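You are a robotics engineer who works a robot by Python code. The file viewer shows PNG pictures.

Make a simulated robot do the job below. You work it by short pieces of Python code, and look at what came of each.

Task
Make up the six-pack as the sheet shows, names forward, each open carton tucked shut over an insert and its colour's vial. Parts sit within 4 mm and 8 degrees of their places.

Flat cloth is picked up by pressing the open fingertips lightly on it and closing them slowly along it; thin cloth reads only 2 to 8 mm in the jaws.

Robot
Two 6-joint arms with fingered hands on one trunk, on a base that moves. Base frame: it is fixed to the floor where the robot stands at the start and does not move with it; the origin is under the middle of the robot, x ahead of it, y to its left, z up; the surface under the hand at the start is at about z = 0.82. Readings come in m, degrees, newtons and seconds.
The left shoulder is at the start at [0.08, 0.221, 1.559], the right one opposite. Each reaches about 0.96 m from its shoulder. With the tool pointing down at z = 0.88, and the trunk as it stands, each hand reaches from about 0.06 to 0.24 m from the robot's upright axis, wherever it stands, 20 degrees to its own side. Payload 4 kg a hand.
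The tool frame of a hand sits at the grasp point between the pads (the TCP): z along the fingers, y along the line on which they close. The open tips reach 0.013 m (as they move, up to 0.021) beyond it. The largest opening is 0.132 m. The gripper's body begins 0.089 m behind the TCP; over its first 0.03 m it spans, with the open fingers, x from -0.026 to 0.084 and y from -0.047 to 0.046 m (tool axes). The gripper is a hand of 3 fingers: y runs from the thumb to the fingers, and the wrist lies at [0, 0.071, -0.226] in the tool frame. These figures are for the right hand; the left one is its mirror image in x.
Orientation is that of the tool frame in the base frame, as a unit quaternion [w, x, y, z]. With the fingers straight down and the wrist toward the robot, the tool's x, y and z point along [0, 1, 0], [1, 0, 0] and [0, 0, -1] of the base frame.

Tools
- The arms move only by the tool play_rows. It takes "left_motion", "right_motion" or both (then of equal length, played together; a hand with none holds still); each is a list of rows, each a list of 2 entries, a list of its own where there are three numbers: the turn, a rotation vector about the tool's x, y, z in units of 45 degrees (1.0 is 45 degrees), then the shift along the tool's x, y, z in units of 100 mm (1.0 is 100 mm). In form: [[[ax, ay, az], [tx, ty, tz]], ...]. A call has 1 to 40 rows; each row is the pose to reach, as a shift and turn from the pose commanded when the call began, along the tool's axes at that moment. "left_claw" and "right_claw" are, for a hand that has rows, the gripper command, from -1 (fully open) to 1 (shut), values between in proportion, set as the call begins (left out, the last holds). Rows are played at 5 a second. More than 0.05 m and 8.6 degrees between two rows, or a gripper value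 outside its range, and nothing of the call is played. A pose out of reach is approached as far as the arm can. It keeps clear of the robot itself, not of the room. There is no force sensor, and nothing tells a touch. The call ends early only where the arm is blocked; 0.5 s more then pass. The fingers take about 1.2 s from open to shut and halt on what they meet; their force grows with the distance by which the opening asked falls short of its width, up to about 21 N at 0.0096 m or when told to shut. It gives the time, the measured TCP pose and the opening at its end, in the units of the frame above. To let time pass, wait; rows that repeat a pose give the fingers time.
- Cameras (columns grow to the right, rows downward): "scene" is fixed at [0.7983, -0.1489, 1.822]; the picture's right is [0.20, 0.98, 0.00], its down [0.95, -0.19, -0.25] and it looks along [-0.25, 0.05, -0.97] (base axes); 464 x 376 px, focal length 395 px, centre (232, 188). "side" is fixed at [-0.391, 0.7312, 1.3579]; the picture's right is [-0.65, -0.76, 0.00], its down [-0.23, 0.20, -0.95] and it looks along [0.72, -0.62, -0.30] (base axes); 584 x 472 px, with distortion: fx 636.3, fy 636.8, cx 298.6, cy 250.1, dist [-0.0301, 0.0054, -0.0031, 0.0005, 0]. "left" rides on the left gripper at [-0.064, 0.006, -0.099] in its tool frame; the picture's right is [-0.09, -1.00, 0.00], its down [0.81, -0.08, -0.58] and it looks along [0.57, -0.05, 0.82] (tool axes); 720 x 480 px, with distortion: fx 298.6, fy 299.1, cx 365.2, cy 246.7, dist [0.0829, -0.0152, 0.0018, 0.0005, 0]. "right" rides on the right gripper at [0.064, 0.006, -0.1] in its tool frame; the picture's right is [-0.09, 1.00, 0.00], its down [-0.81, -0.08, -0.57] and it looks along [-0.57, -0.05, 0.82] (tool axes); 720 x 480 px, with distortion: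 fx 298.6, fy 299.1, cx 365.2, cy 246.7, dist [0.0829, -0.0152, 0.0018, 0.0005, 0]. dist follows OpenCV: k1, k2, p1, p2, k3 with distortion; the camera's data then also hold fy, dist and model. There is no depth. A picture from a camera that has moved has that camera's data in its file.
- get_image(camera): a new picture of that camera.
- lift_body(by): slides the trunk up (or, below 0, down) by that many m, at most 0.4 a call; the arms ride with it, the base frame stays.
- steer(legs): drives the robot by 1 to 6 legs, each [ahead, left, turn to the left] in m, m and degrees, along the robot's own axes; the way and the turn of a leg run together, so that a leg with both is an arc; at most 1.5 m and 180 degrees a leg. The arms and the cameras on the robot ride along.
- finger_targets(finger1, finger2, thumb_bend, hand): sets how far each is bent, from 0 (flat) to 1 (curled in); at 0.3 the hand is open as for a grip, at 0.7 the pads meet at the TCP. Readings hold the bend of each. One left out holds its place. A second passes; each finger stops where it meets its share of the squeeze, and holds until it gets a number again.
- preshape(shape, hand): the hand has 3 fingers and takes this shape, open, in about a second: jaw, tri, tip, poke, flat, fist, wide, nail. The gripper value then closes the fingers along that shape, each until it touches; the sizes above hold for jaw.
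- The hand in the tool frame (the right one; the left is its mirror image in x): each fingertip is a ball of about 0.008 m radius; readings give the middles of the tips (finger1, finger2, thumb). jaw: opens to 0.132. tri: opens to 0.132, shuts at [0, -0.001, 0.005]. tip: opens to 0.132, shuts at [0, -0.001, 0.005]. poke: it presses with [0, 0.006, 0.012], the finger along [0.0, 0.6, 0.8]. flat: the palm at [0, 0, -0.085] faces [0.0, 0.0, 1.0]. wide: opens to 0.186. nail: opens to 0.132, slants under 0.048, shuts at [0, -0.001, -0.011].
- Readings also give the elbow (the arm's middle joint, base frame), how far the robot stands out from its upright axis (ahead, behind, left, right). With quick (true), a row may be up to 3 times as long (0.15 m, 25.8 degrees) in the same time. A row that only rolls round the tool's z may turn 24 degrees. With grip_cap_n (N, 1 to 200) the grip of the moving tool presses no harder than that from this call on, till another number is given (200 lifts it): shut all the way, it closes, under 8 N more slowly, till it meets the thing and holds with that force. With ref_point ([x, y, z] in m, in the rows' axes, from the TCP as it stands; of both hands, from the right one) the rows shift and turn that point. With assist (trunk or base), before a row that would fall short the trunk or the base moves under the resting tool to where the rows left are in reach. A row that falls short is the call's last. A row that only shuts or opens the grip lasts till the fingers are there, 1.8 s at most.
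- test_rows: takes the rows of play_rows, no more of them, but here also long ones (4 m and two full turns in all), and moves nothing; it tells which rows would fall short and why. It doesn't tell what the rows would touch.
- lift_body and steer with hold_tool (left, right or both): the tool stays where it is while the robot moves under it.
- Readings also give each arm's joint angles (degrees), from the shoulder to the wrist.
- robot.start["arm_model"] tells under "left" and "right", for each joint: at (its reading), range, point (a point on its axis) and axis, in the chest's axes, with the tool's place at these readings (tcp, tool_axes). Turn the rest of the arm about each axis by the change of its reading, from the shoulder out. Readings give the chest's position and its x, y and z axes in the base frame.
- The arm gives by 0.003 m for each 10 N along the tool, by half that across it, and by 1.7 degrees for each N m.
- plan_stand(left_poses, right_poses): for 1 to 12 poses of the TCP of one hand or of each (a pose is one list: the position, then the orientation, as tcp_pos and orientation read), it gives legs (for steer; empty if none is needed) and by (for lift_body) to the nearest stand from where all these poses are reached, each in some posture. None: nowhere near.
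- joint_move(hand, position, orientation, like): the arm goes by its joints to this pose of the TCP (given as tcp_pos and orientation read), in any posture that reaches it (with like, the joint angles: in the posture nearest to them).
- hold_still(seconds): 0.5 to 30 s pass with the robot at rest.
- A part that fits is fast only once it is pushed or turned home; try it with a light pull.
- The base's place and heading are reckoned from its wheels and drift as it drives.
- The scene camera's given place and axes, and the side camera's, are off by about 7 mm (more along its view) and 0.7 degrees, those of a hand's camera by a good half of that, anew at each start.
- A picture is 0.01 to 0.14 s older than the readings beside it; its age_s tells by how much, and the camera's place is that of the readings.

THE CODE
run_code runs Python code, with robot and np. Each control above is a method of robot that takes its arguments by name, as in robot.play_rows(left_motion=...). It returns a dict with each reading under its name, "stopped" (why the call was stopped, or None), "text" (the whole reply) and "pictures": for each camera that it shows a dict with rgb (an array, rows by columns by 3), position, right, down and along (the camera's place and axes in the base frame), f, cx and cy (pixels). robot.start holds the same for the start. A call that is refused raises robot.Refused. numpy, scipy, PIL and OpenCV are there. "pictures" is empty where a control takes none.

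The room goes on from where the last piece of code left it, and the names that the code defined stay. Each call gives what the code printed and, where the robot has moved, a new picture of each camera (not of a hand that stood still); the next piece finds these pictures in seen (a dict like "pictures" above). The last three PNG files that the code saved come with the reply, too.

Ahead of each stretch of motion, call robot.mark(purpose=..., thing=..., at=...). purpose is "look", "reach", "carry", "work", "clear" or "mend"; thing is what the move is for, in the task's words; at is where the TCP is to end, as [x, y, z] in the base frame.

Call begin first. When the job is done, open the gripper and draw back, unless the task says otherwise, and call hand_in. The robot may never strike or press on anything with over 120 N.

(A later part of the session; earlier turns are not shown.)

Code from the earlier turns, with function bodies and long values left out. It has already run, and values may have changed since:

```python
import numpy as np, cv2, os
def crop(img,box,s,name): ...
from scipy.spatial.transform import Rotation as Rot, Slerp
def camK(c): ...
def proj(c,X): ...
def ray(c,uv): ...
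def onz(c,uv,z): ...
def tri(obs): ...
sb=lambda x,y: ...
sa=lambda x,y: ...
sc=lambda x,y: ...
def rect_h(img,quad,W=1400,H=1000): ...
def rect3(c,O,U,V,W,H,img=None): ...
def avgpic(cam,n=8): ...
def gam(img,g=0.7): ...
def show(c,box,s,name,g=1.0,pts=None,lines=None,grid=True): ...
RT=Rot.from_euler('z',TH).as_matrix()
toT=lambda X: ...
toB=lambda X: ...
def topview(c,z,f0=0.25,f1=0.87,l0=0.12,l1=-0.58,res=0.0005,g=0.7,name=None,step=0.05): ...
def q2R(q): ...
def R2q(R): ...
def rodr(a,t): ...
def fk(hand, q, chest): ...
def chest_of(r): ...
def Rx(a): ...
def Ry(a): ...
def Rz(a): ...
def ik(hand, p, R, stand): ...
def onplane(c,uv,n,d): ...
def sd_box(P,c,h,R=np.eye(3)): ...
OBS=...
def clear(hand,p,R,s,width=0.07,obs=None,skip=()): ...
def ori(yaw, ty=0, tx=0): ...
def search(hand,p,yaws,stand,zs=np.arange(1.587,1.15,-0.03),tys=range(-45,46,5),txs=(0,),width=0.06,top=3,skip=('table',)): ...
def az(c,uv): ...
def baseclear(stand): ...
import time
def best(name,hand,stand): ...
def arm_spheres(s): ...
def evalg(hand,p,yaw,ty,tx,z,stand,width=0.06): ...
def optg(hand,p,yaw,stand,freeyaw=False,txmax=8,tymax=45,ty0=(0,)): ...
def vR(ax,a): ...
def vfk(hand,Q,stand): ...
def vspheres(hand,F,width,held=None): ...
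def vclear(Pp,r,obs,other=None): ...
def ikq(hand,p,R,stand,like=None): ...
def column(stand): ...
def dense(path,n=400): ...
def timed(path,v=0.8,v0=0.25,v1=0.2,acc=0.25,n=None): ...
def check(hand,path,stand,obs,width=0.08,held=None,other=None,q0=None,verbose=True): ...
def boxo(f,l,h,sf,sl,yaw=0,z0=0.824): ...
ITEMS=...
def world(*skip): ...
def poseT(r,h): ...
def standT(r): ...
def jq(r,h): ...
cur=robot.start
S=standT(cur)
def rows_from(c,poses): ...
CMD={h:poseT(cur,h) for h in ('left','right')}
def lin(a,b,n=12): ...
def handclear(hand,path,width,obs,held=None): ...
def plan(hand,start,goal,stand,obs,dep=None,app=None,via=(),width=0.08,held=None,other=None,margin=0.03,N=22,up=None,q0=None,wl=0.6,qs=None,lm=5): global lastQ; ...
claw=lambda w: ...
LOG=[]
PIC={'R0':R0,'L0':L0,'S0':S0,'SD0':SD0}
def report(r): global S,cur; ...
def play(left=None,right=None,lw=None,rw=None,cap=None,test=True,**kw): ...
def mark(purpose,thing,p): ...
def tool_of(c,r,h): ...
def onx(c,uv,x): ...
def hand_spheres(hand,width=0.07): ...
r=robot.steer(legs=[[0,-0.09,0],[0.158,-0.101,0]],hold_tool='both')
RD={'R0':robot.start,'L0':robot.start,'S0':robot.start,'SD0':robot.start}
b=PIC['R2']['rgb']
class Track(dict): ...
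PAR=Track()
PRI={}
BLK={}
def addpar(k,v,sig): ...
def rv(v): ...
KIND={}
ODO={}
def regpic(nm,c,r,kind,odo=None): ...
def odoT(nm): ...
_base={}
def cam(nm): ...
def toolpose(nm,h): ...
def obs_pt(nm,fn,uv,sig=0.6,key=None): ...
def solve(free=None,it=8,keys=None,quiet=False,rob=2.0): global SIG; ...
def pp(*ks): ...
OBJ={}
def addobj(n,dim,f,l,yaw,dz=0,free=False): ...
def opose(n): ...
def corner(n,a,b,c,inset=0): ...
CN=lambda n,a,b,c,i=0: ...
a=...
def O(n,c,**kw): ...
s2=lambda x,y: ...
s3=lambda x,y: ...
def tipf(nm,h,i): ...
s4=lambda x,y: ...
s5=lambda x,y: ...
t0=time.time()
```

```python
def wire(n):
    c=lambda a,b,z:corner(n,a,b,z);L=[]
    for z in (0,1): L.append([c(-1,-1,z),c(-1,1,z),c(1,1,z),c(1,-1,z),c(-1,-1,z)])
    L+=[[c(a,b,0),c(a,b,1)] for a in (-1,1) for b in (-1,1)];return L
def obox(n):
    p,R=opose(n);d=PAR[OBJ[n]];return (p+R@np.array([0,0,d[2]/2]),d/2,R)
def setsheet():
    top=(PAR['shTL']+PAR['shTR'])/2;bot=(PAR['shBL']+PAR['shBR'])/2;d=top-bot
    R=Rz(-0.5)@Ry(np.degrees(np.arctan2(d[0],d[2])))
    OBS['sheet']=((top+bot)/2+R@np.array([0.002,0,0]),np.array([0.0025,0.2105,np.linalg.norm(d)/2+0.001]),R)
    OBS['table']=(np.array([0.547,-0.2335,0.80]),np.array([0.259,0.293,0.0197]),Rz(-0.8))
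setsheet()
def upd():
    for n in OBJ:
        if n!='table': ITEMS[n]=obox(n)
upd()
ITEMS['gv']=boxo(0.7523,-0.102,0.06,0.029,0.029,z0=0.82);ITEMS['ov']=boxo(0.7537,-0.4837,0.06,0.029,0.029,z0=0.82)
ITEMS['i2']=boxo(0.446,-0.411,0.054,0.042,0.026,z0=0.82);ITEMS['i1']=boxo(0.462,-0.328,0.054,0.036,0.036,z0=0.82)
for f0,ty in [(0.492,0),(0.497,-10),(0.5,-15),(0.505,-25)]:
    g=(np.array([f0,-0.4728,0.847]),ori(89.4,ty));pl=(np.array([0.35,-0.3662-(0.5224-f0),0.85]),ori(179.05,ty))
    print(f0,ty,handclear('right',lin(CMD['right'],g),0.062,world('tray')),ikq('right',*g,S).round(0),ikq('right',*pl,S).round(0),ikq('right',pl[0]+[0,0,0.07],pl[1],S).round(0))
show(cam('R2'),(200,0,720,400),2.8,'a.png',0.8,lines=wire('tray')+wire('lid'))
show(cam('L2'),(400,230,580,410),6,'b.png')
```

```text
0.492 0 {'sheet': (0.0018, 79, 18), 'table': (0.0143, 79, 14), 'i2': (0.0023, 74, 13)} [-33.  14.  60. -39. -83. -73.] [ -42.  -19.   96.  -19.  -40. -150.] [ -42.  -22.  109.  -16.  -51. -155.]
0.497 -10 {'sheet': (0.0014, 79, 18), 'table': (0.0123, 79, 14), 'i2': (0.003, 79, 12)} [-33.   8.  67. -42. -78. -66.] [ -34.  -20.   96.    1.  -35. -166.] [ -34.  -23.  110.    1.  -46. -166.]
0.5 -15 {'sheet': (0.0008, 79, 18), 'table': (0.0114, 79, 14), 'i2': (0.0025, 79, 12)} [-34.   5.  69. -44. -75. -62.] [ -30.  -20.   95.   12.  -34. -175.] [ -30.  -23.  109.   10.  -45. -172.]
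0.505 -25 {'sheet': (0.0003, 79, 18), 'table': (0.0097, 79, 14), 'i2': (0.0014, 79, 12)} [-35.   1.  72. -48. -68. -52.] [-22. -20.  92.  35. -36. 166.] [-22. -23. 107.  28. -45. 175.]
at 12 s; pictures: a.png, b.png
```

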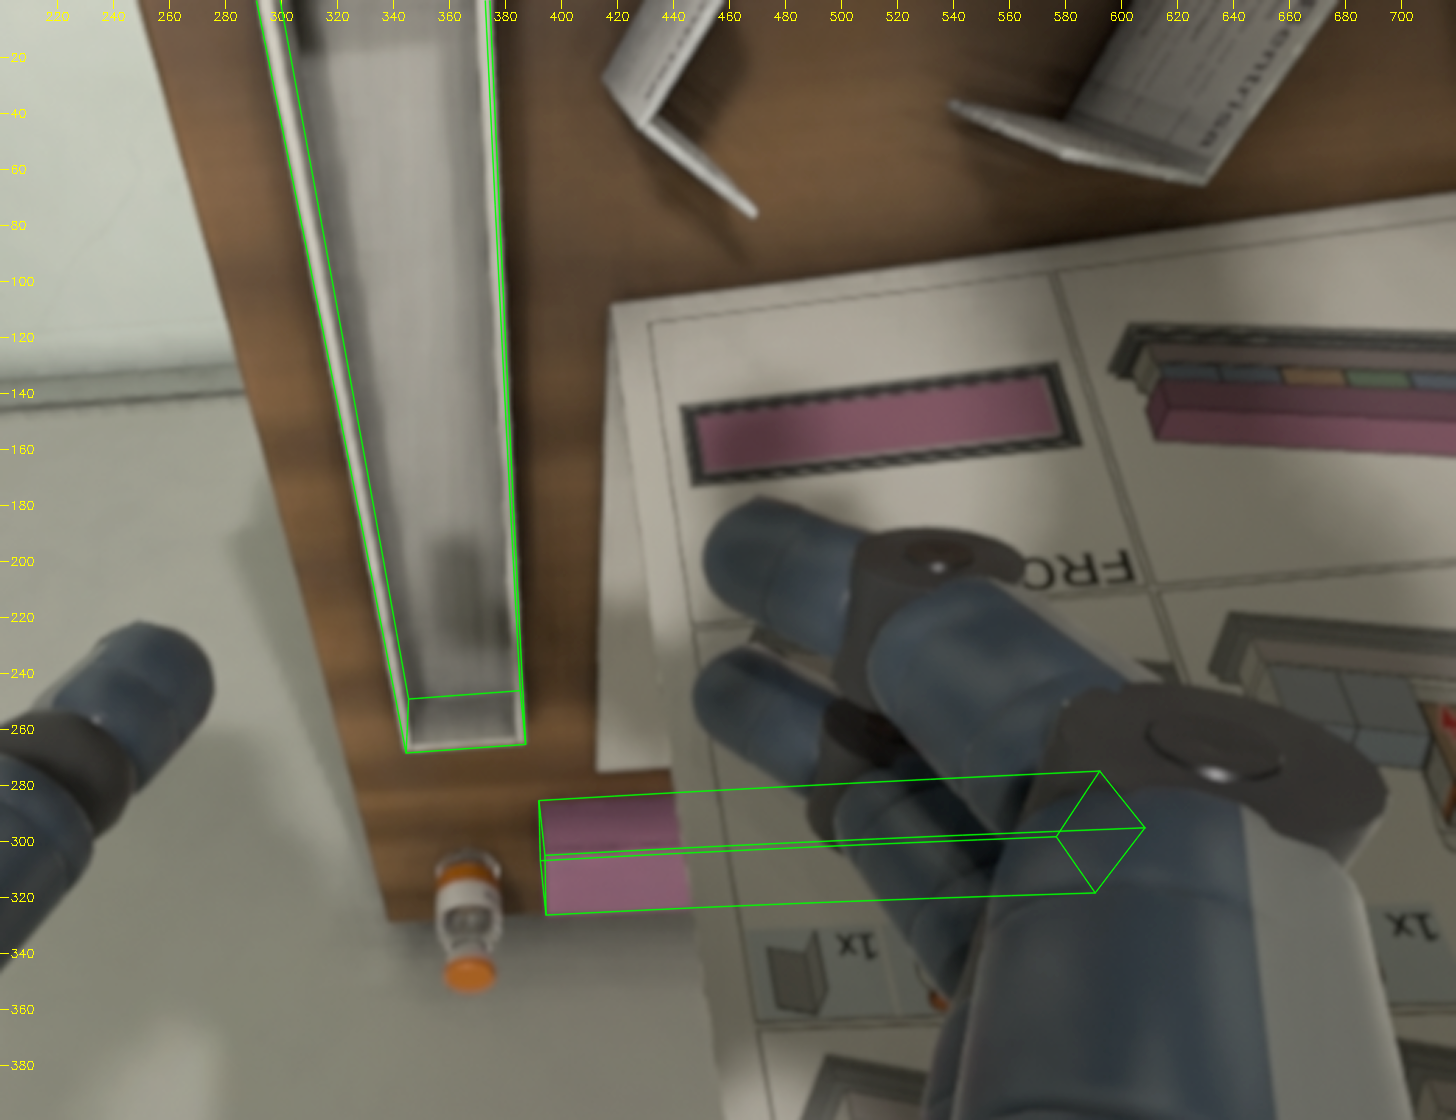

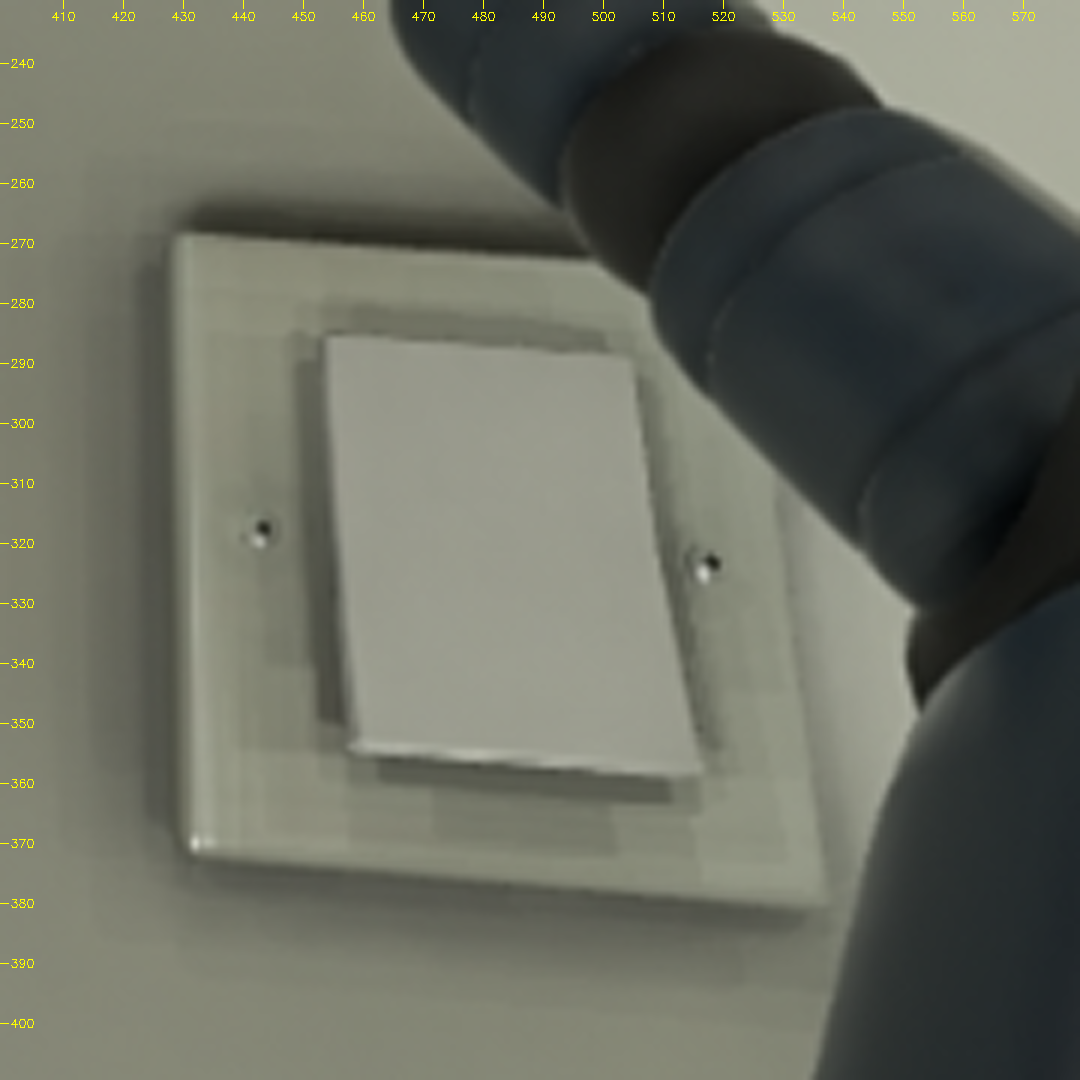

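```python
for k in ('sw1','sw2','sw3','sw4','sw5','sw6'): addpar(k,[0.81,-0.12,1.19],0.1)
O('sw1',None,L2=(453.7,285.5),SD0=(111.5,146));O('sw2',None,L2=(505,289),SD0=(96,149.5));O('sw3',None,L2=(516.5,358.5),SD0=(95.5,119.7));O('sw4',None,L2=(457.5,353.5),SD0=(112,117.2))
O('sw5',None,L2=(428.5,268),SD0=(116.5,152.5),S0=(431.3,255));O('sw6',None,L2=(537.5,381),SD0=(83,112.5))
solve();pp('sw1','sw2','sw3','sw4','sw5','sw6','c_left','c_right','zt','o_tray','o_jig','o_C');setsheet();upd()
ot=PAR['o_tray'];yt=ot[3]+180
g=(np.array([0.487,ot[1]-0.003+0.0004,0.847]),ori(yt))
path=[CMD['right'],(g[0]+[0,0,0.075],ori(yt,-2)),(g[0]+[0,0,0.04],g[1]),g]
print(handclear('right',path,0.059,world('tray','i2')))
mark('reach','tray',g[0])
r=play(right=timed(path,v=0.6,v1=0.12),rw=0.059)
def snap(tag,cams=('right','left','scene','side'),n=6):
    for k in cams:
        nm={'right':'R','left':'L','scene':'S','side':'SD'}[k]+str(tag);_base.pop(nm,None);regpic(nm,avgpic(k,n),cur,k,CURODO)
CURODO=None
snap(3,('right',))
show(cam('R3'),(0,0,720,480),2,'a.png',0.8,lines=wire('tray'))
```

```text
cost 75 blocks 153 bad [(('SD0', 'A', (-1, 1, 1)), array([1.2, 3.4])), (('L0', 'A', (1, -1, 1)), array([4.7, 0.6])), (('L0', 'B', (1, 1, 0)), array([-3.4, -0.4]))]
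sw1 [ 0.8092 -0.1418  1.1653] +- [0.0023 0.0015 0.0012]
sw2 [ 0.8095 -0.0983  1.1651] +- [0.0021 0.0017 0.0012]
sw3 [ 0.8032 -0.0983  1.2201] +- [0.002  0.0017 0.0011]
sw4 [ 0.8025 -0.1434  1.22  ] +- [0.0022 0.0016 0.0011]
sw5 [ 0.815  -0.1618  1.1496] +- [0.0018 0.0014 0.0012]
sw6 [ 0.8137 -0.0789  1.2351] +- [0.002  0.0018 0.0011]
c_left [-0.0045  0.0048 -0.006  -0.0791  0.4178  0.126 ] +- [0.0015 0.0015 0.0012 0.2014 0.2139 0.1978]
c_right [ 0.0012 -0.0009 -0.0001 -0.2388 -0.3286 -0.1883] +- [0.0013 0.0013 0.0013 0.2174 0.217  0.2237]
zt [0.8198] +- [0.0011]
o_tray [  0.5223  -0.4731   0.     -90.657    0.       0.    ] +- [0.0012 0.0012 0.     0.2711 0.     0.    ]
o_jig [ 0.3499 -0.3663  0.     -0.9723  0.      0.    ] +- [0.0014 0.0015 0.     0.3297 0.     0.    ]
o_C [  0.7514  -0.1677   0.     181.0442   0.       0.    ] +- [0.0015 0.0015 0.     0.8025 0.     0.    ]
{'sheet': (0.007, 79, 18), 'table': (0.0143, 79, 14)}
t 14.4 stopped None stand [  0.0668  -0.2351 -23.8      1.5601]
  left [ 0.6702 -0.2172  1.172 ] err mm [-0.1  0.1  0.1] deg [0. 0. 0.] w 0.069 q [ -11.5    4.4  120.6  -56.8 -108.8  -70.6]
  right [ 0.4878 -0.4775  0.847 ] err mm [ 0.8 -1.7  0. ] deg [ 0.2  -0.16  0.19] w 0.0597 q [-32.3  13.3  60.9 -39.6 -83.2 -73.2]
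at 14 s; pictures: scene, right, side, a.png
```

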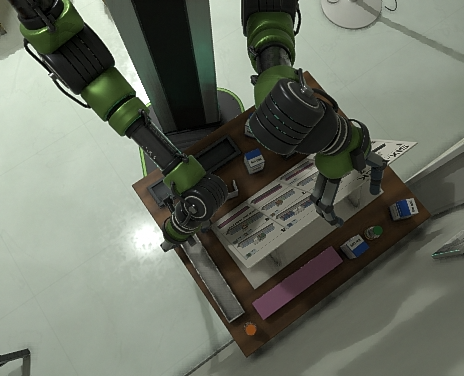

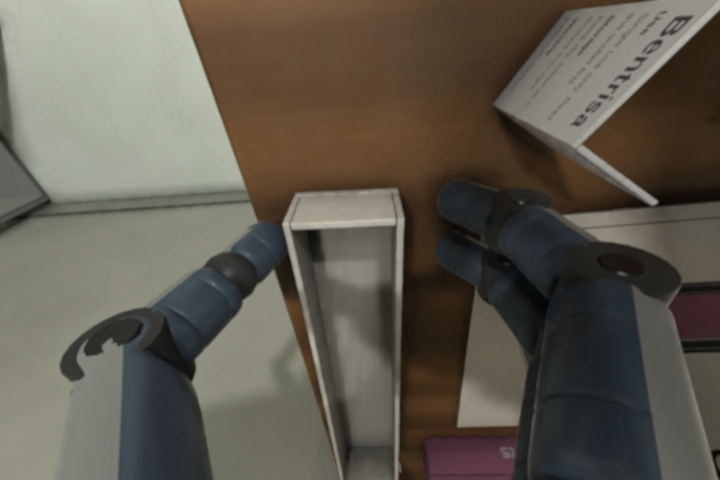

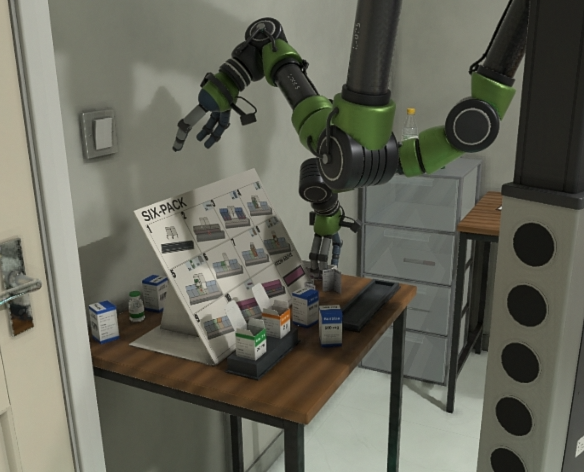

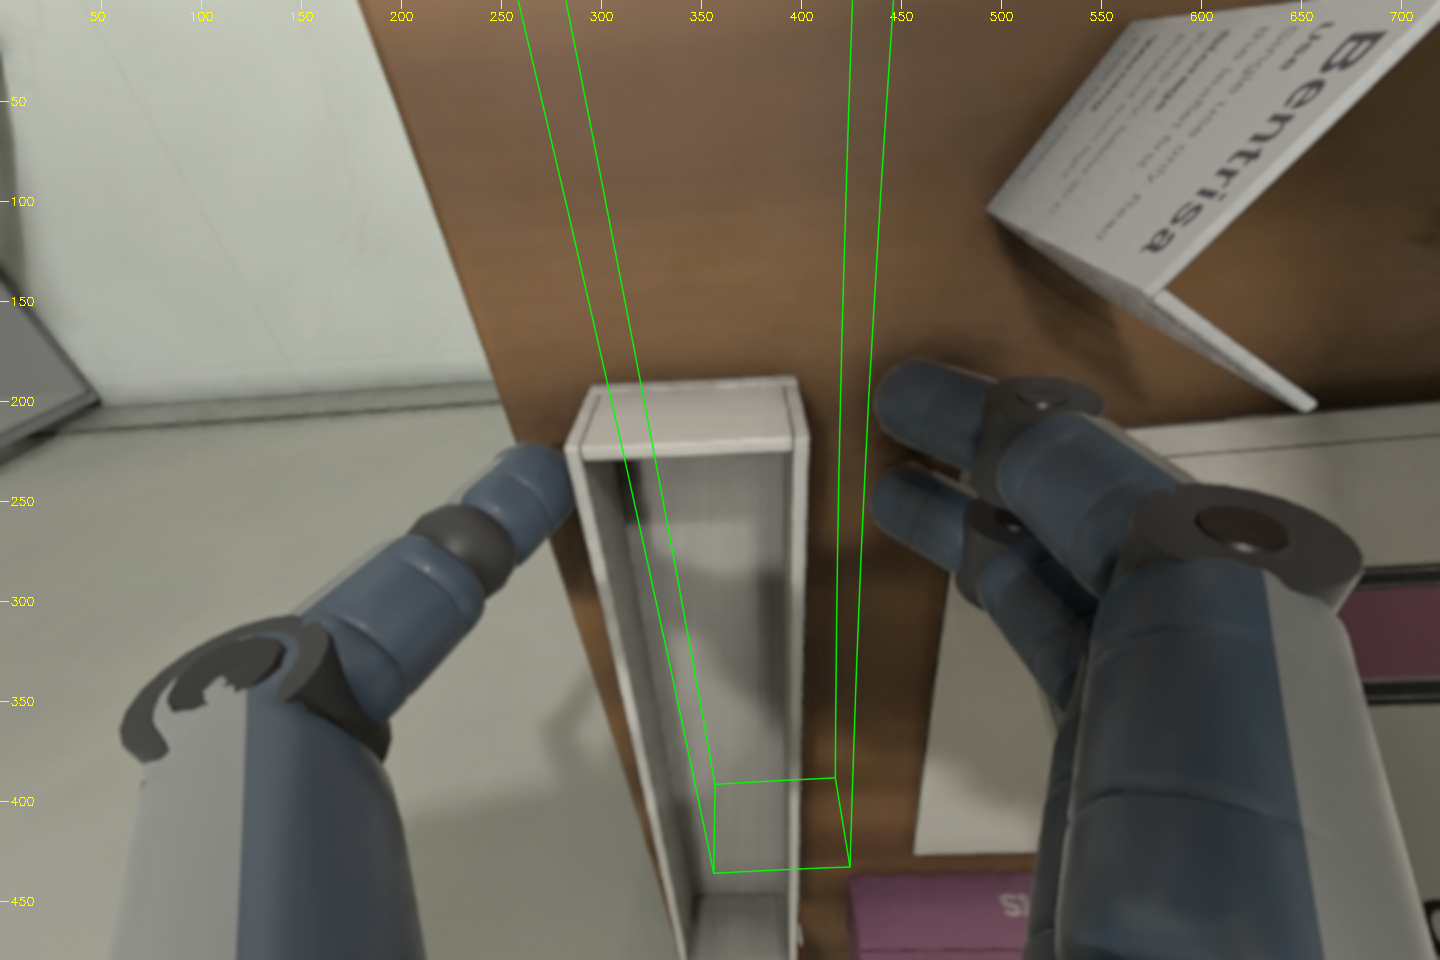

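```python
snap(3,('scene','side'))
show(cam('S3'),(150,200,300,360),8,'a.png',0.8,pts=[PAR['ovtop']],lines=wire('lid'))
show(cam('R3'),(250,160,480,480),4.5,'b.png',0.8)
print(cur['right_fingertips'],cur['right_bend'])
tp=timed(path,v=0.6,v1=0.12);print(np.array([x[0] for x in tp]))
```

```text
[[0.0123, 0.0383, 0.0043], [-0.0119, 0.0376, 0.0056], [0.0002, -0.0386, 0.0034]] [0.52, 0.52, 0.52]
[[ 0.4893 -0.4692  0.9625]
 [ 0.4875 -0.4745  0.9387]
 [ 0.487  -0.4757  0.9129]
 [ 0.487  -0.4757  0.8881]
 [ 0.487  -0.4757  0.8688]
 [ 0.487  -0.4757  0.855 ]
 [ 0.487  -0.4757  0.847 ]]
at 14 s; pictures: a.png, b.png
```

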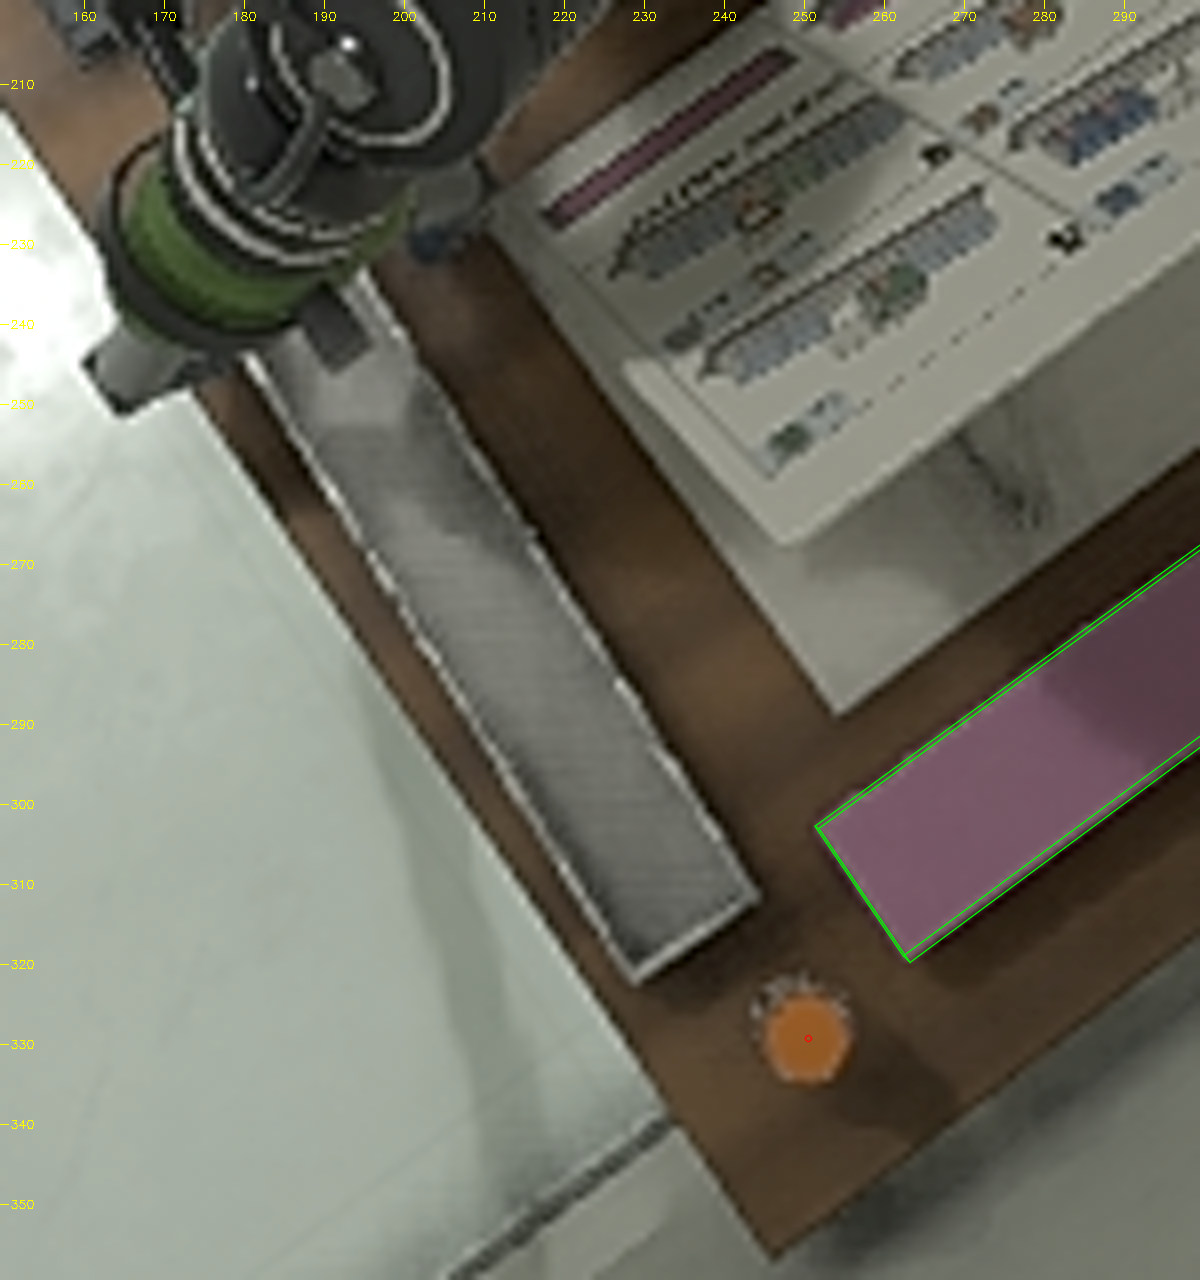

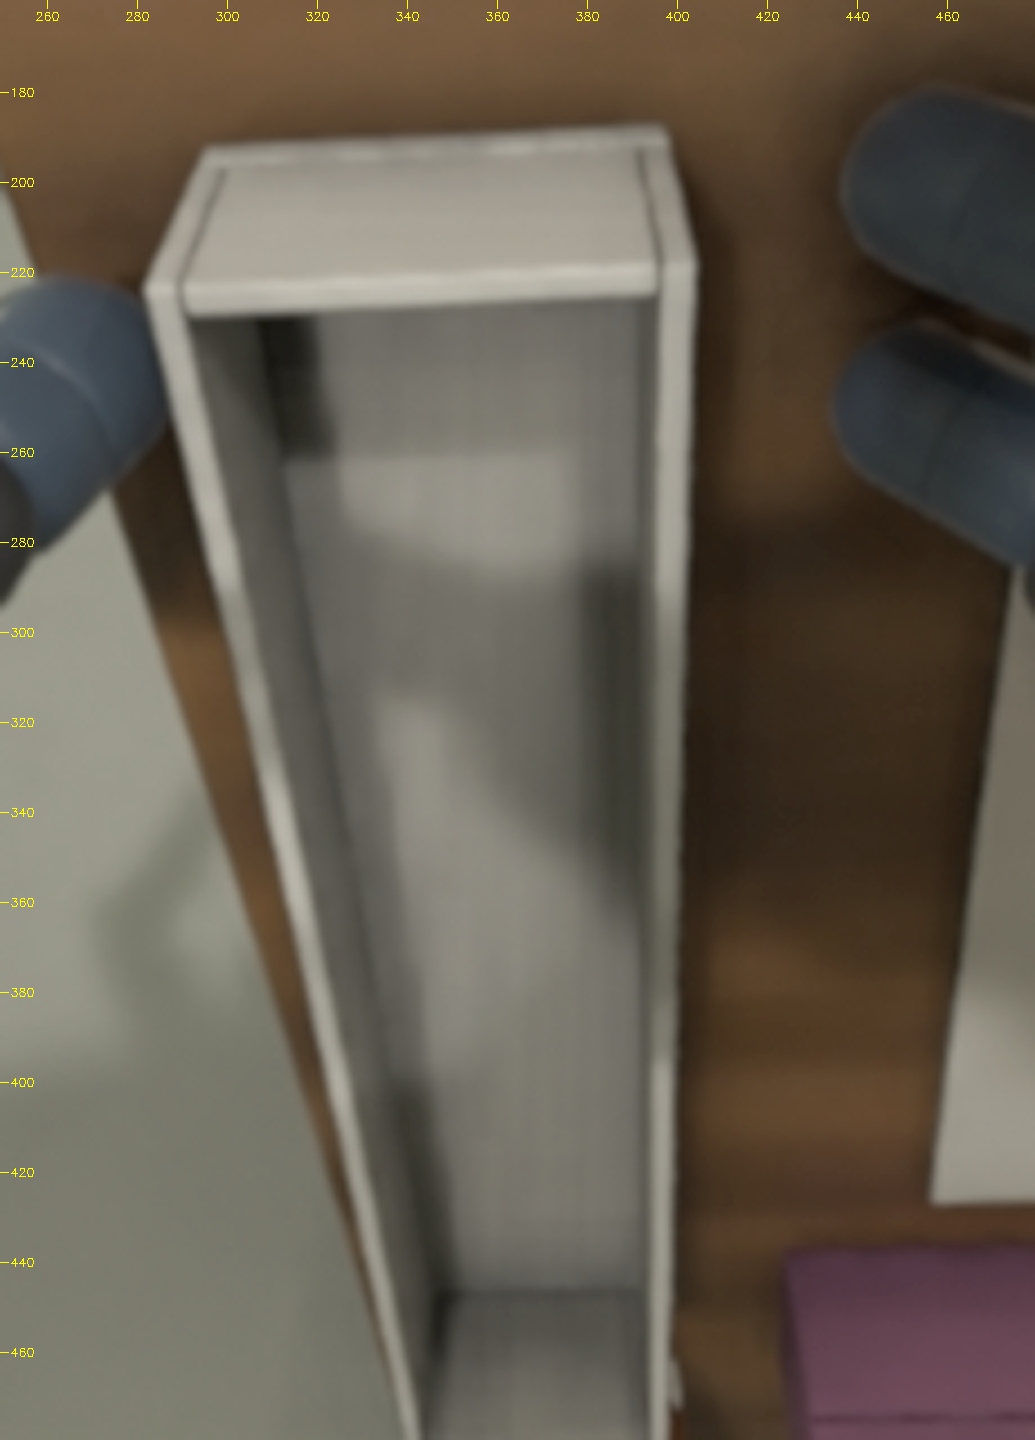

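```python
addobj('tray3','d_tray',0.6,-0.487,-92)
O('tray3',(-1,-1,1),R3=(404.6,217));O('tray3',(1,-1,1),R3=(281.3,223.3));O('tray3',(-1,-1,0),R3=(397.6,187.3));O('tray3',(1,-1,0),R3=(295,192.3))
O('tray3',(1,1,1),S3=(228.6,322.7));O('tray3',(-1,1,1),S3=(244.7,311.5))
O('ftBR',None,R3=(456.3,427.2));O('lid',(-1,-1,0),R3=(423.5,437.7));O('i2fold',None,R3=(573,147.5));O('i2b',None,R3=(656.5,205));O('m1',None) 
solve();pp('o_tray3','d_tray','c_right','zt','n_R3','o_jig','o_A')
print(corner('tray3',0,-1,1),corner('tray3',0,1,1),poseT(cur,'right'))
c=cam('R3');p,R=poseT(cur,'right')
show(c,(200,100,720,480),2.8,'a.png',0.8,lines=wire('tray3')+wire('lid'),pts=[p+R@np.array(t) for t in cur['right_fingertips']])
```

```text
cost 81 blocks 163 bad [(('SD0', 'A', (-1, 1, 1)), array([1.2, 3.4])), (('L0', 'A', (1, -1, 1)), array([4.6, 0.6])), (('L0', 'B', (1, 1, 0)), array([-3.3, -0.4]))]
o_tray3 [  0.5962  -0.4885   0.     -92.7228   0.       0.    ] +- [0.0012 0.0012 0.     0.3275 0.     0.    ]
d_tray [0.0457 0.2395 0.0276] +- [0.0004 0.001  0.0005]
c_right [ 0.0015 -0.0011  0.0003 -0.3026 -0.3166 -0.1007] +- [0.0012 0.0011 0.0011 0.1618 0.199  0.197 ]
zt [0.8205] +- [0.0011]
n_R3 [ 0.     -0.0002  0.0001 -0.0762  0.004   0.0019] +- [0.0004 0.0004 0.0004 0.0888 0.0917 0.0944]
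o_jig [ 0.3504 -0.3663  0.     -0.9283  0.      0.    ] +- [0.0013 0.0014 0.     0.325  0.     0.    ]
o_A [  0.432   -0.2314   0.     -12.3956   0.       0.    ] +- [0.0012 0.0013 0.     0.6161 0.     0.    ]
[ 0.4766 -0.4828  0.8481] [ 0.7158 -0.4942  0.8481] (array([ 0.4878, -0.4775,  0.847 ]), array([[-1.    ,  0.0082,  0.0028],
       [ 0.0082,  1.    ,  0.0035],
       [-0.0028,  0.0035, -1.    ]]))
at 14 s; pictures: a.png
```

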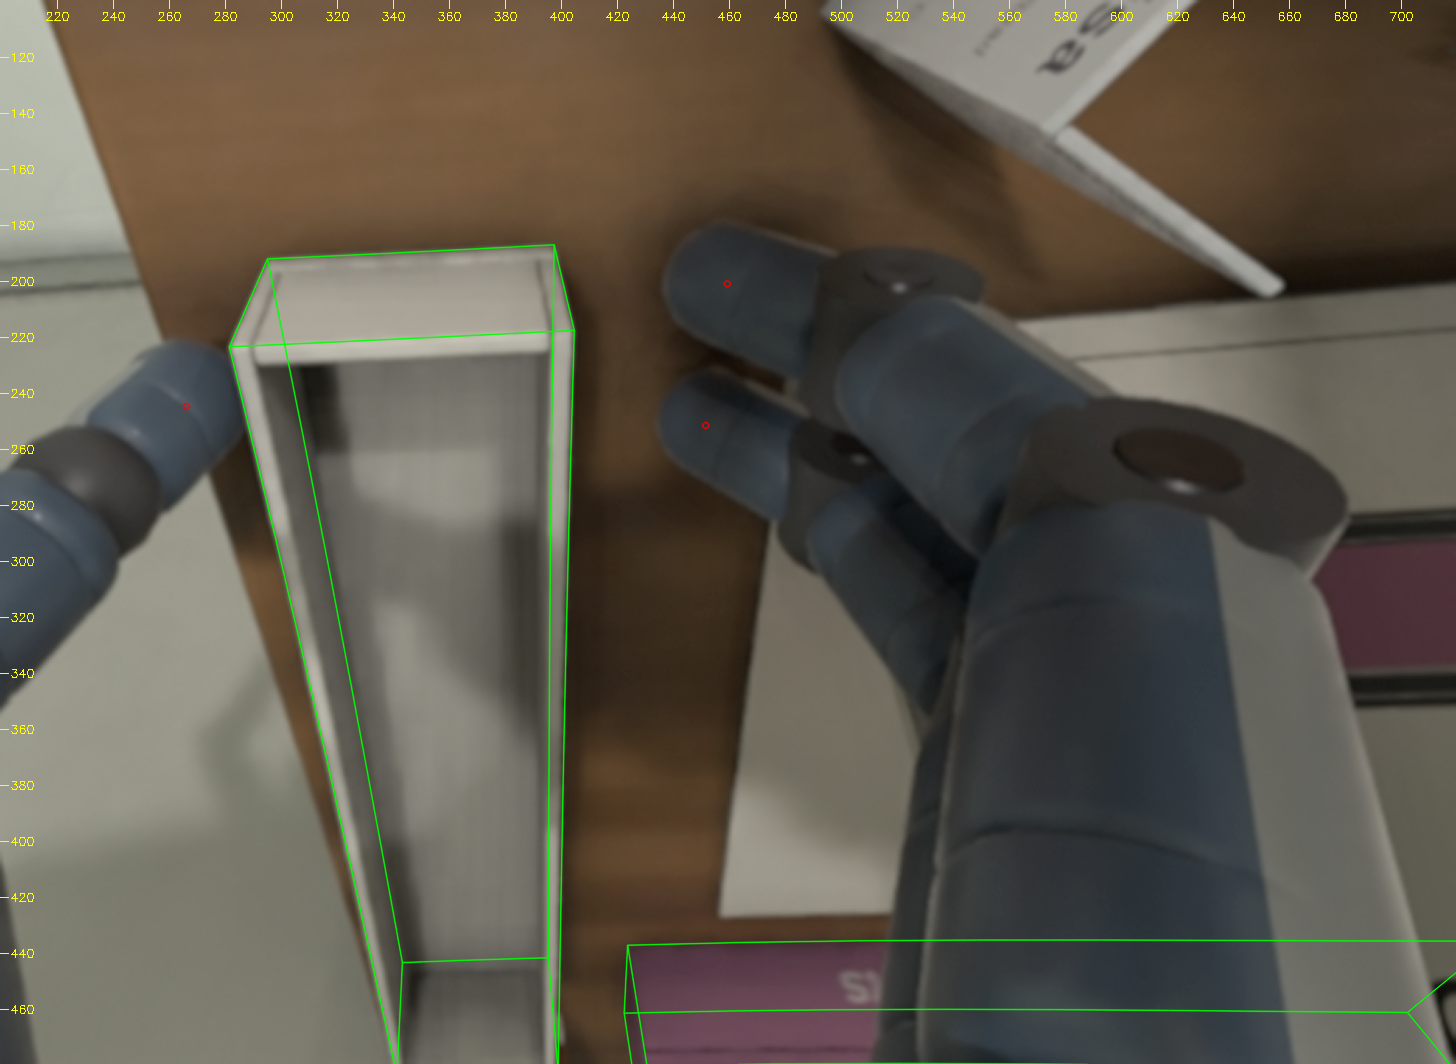

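```python
MNT={}
def mount(h):
    L=[]
    for nm in PIC:
        if KIND[nm]==h:
            d=tool_of(PIC[nm],RD[nm],h);L.append((d['position'],np.stack([d['right'],d['down'],d['along']]).T))
    return np.mean([x[0] for x in L],0),Rot.from_matrix([x[1] for x in L]).mean().as_matrix()
def sync(h,k=0.7):
    p,R=poseT(cur,h);p0,R0_=CMD[h]
    CMD[h]=(p0+k*(p-p0),Rot.from_rotvec(k*Rot.from_matrix(R@R0_.T).as_rotvec()).as_matrix()@R0_)
sync('right',0.8);upd();ITEMS.pop('tray')
ax=Rz(-2.7)[:,0];ct=np.array([0.5962,-0.4885,0.8465])
g=(ct-0.048*ax+[0,-0.0008,0],ori(87.3))
path=[CMD['right'],(ct-0.103*ax+[0,-0.0005,0],ori(88)),(ct-0.085*ax+[0,-0.0008,0],g[1]),g]
print(check('right',path,S,world('i2'),0.06)[-1])
mark('mend','tray',g[0])
r=play(right=timed(path,v=0.22,v0=0.1,v1=0.1))
snap(4,('right',))
show(cam('R4'),(200,0,720,480),2.5,'a.png',0.8,lines=wire('tray3'))
```

```text
right len 1.3 qmin [-32.  13.  41. -40. -83. -73.] qmax [-30.  26.  62. -39. -78. -69.] near {'sheet': (0.002, 58, 11), 'table': (0.014, 8, 24), 'tray3': (0.001, 0, 24)}
[-29.8958  26.2677  40.6421 -40.3023 -77.9559 -68.577 ]
t 16.1 stopped None stand [  0.0668  -0.2351 -23.8      1.5597]
  left [ 0.6704 -0.2171  1.1719] err mm [0.2 0.2 0. ] deg [0. 0. 0.] w 0.069 q [ -11.5    4.4  120.6  -56.8 -108.8  -70.6]
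  right [ 0.5485 -0.4865  0.8456] err mm [ 0.3  0.5 -0.9] deg [-0.03  0.36 -0.11] w 0.0597 q [-30.3  27.6  38.6 -40.6 -77.8 -67.8]
at 16 s; pictures: scene, right, side, a.png
```

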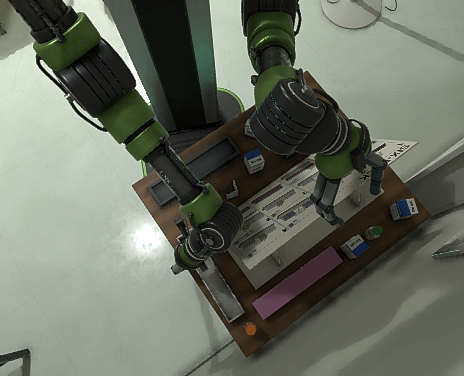

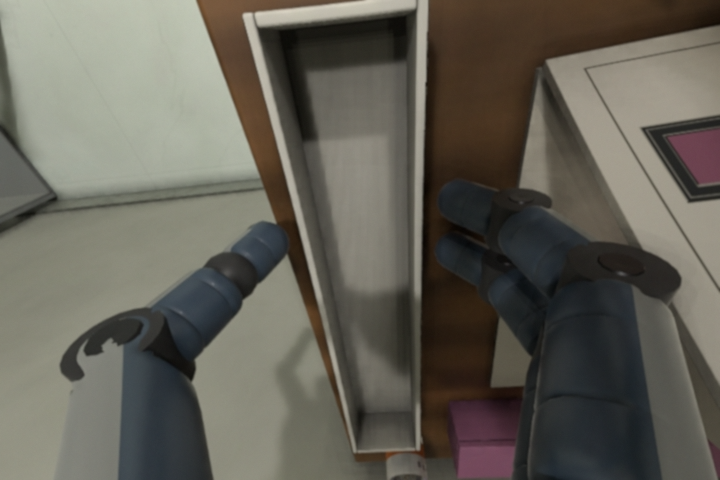

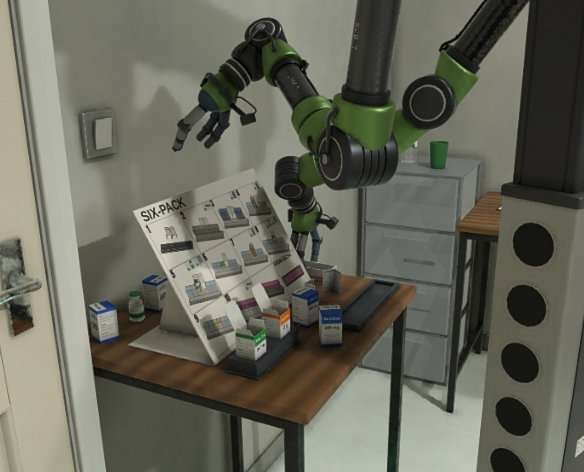

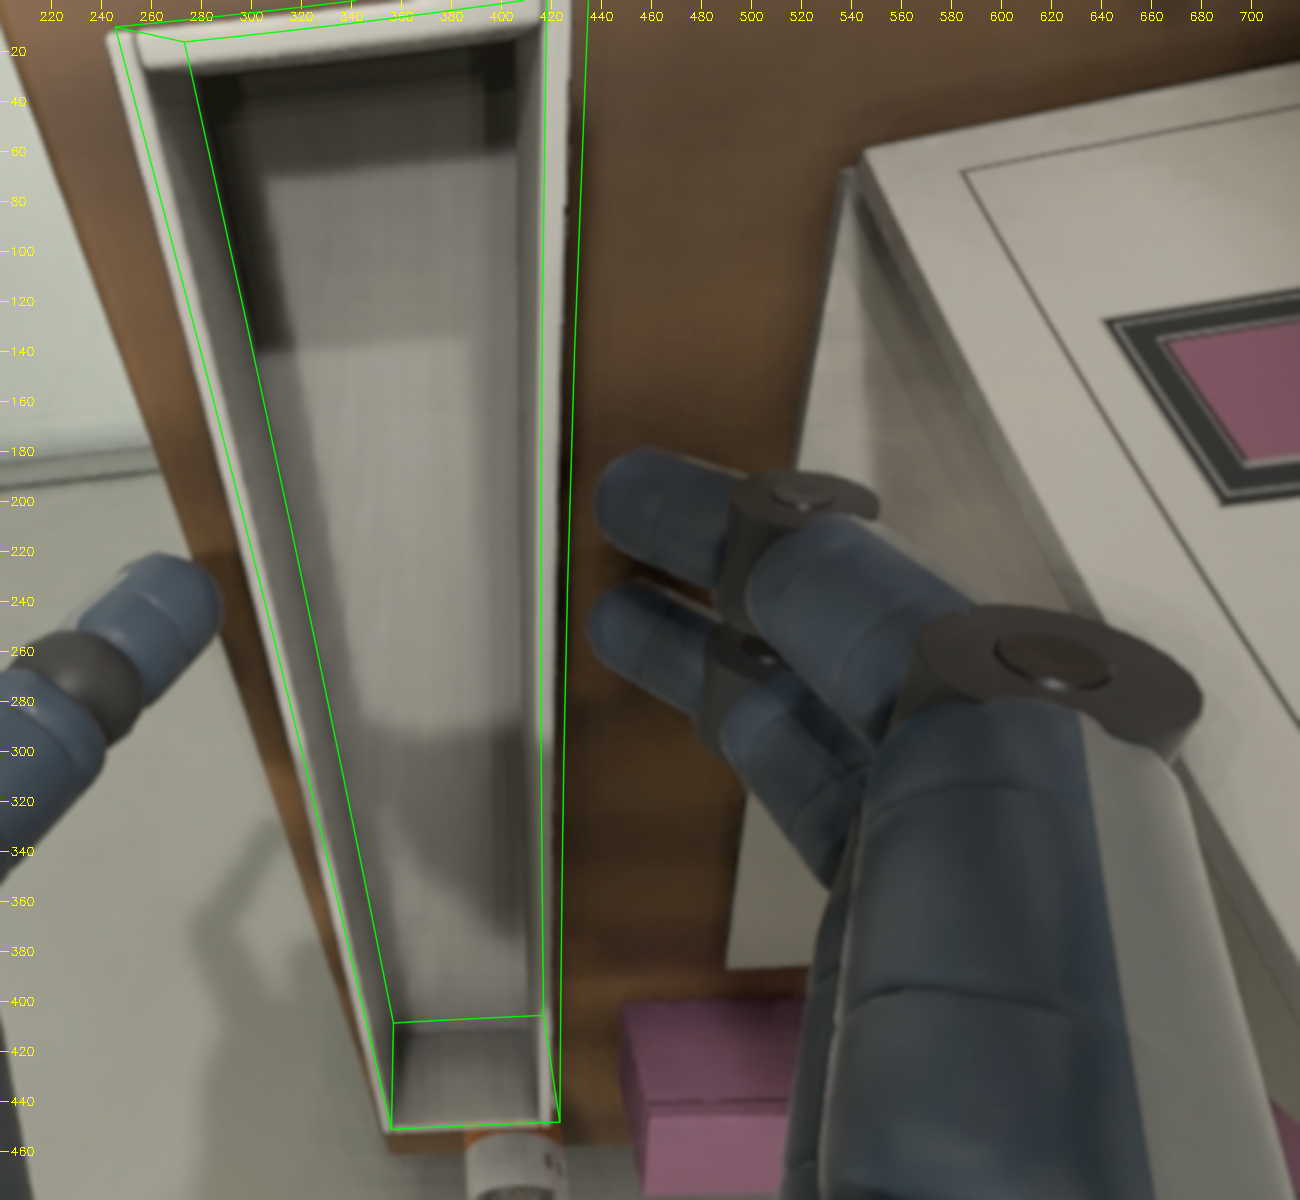

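```python
def grip(h,w=0.0,cap=8):
    return play(**{h:[CMD[h]],h[0]+'w':w},cap=cap,test=False)
mark('reach','tray',CMD['right'][0])
r=grip('right',0,8);print(r['right_fingertips'])
snap(5,('right',))
show(cam('R5'),(200,0,500,250),5,'a.png',0.8)
show(cam('R5'),(300,340,540,480),6,'b.png',0.8)
```

```text
t 17.7 stopped None stand [  0.0668  -0.2351 -23.8      1.5597]
  left [ 0.6702 -0.2171  1.172 ] err mm [-0.   0.2  0.1] deg [0. 0. 0.] w 0.069 q [ -11.5    4.4  120.6  -56.8 -108.8  -70.6]
  right [ 0.548  -0.4861  0.8451] err mm [-0.2  0.9 -1.4] deg [-0.06  0.25 -0.11] w 0.041 q [-30.3  27.5  38.9 -40.6 -77.8 -67.9]
[[0.0119, 0.0284, 0.0055], [-0.0118, 0.0286, 0.0049], [0.0005, -0.0296, 0.0037]]
at 18 s; pictures: scene, right, side, a.png, b.png
```

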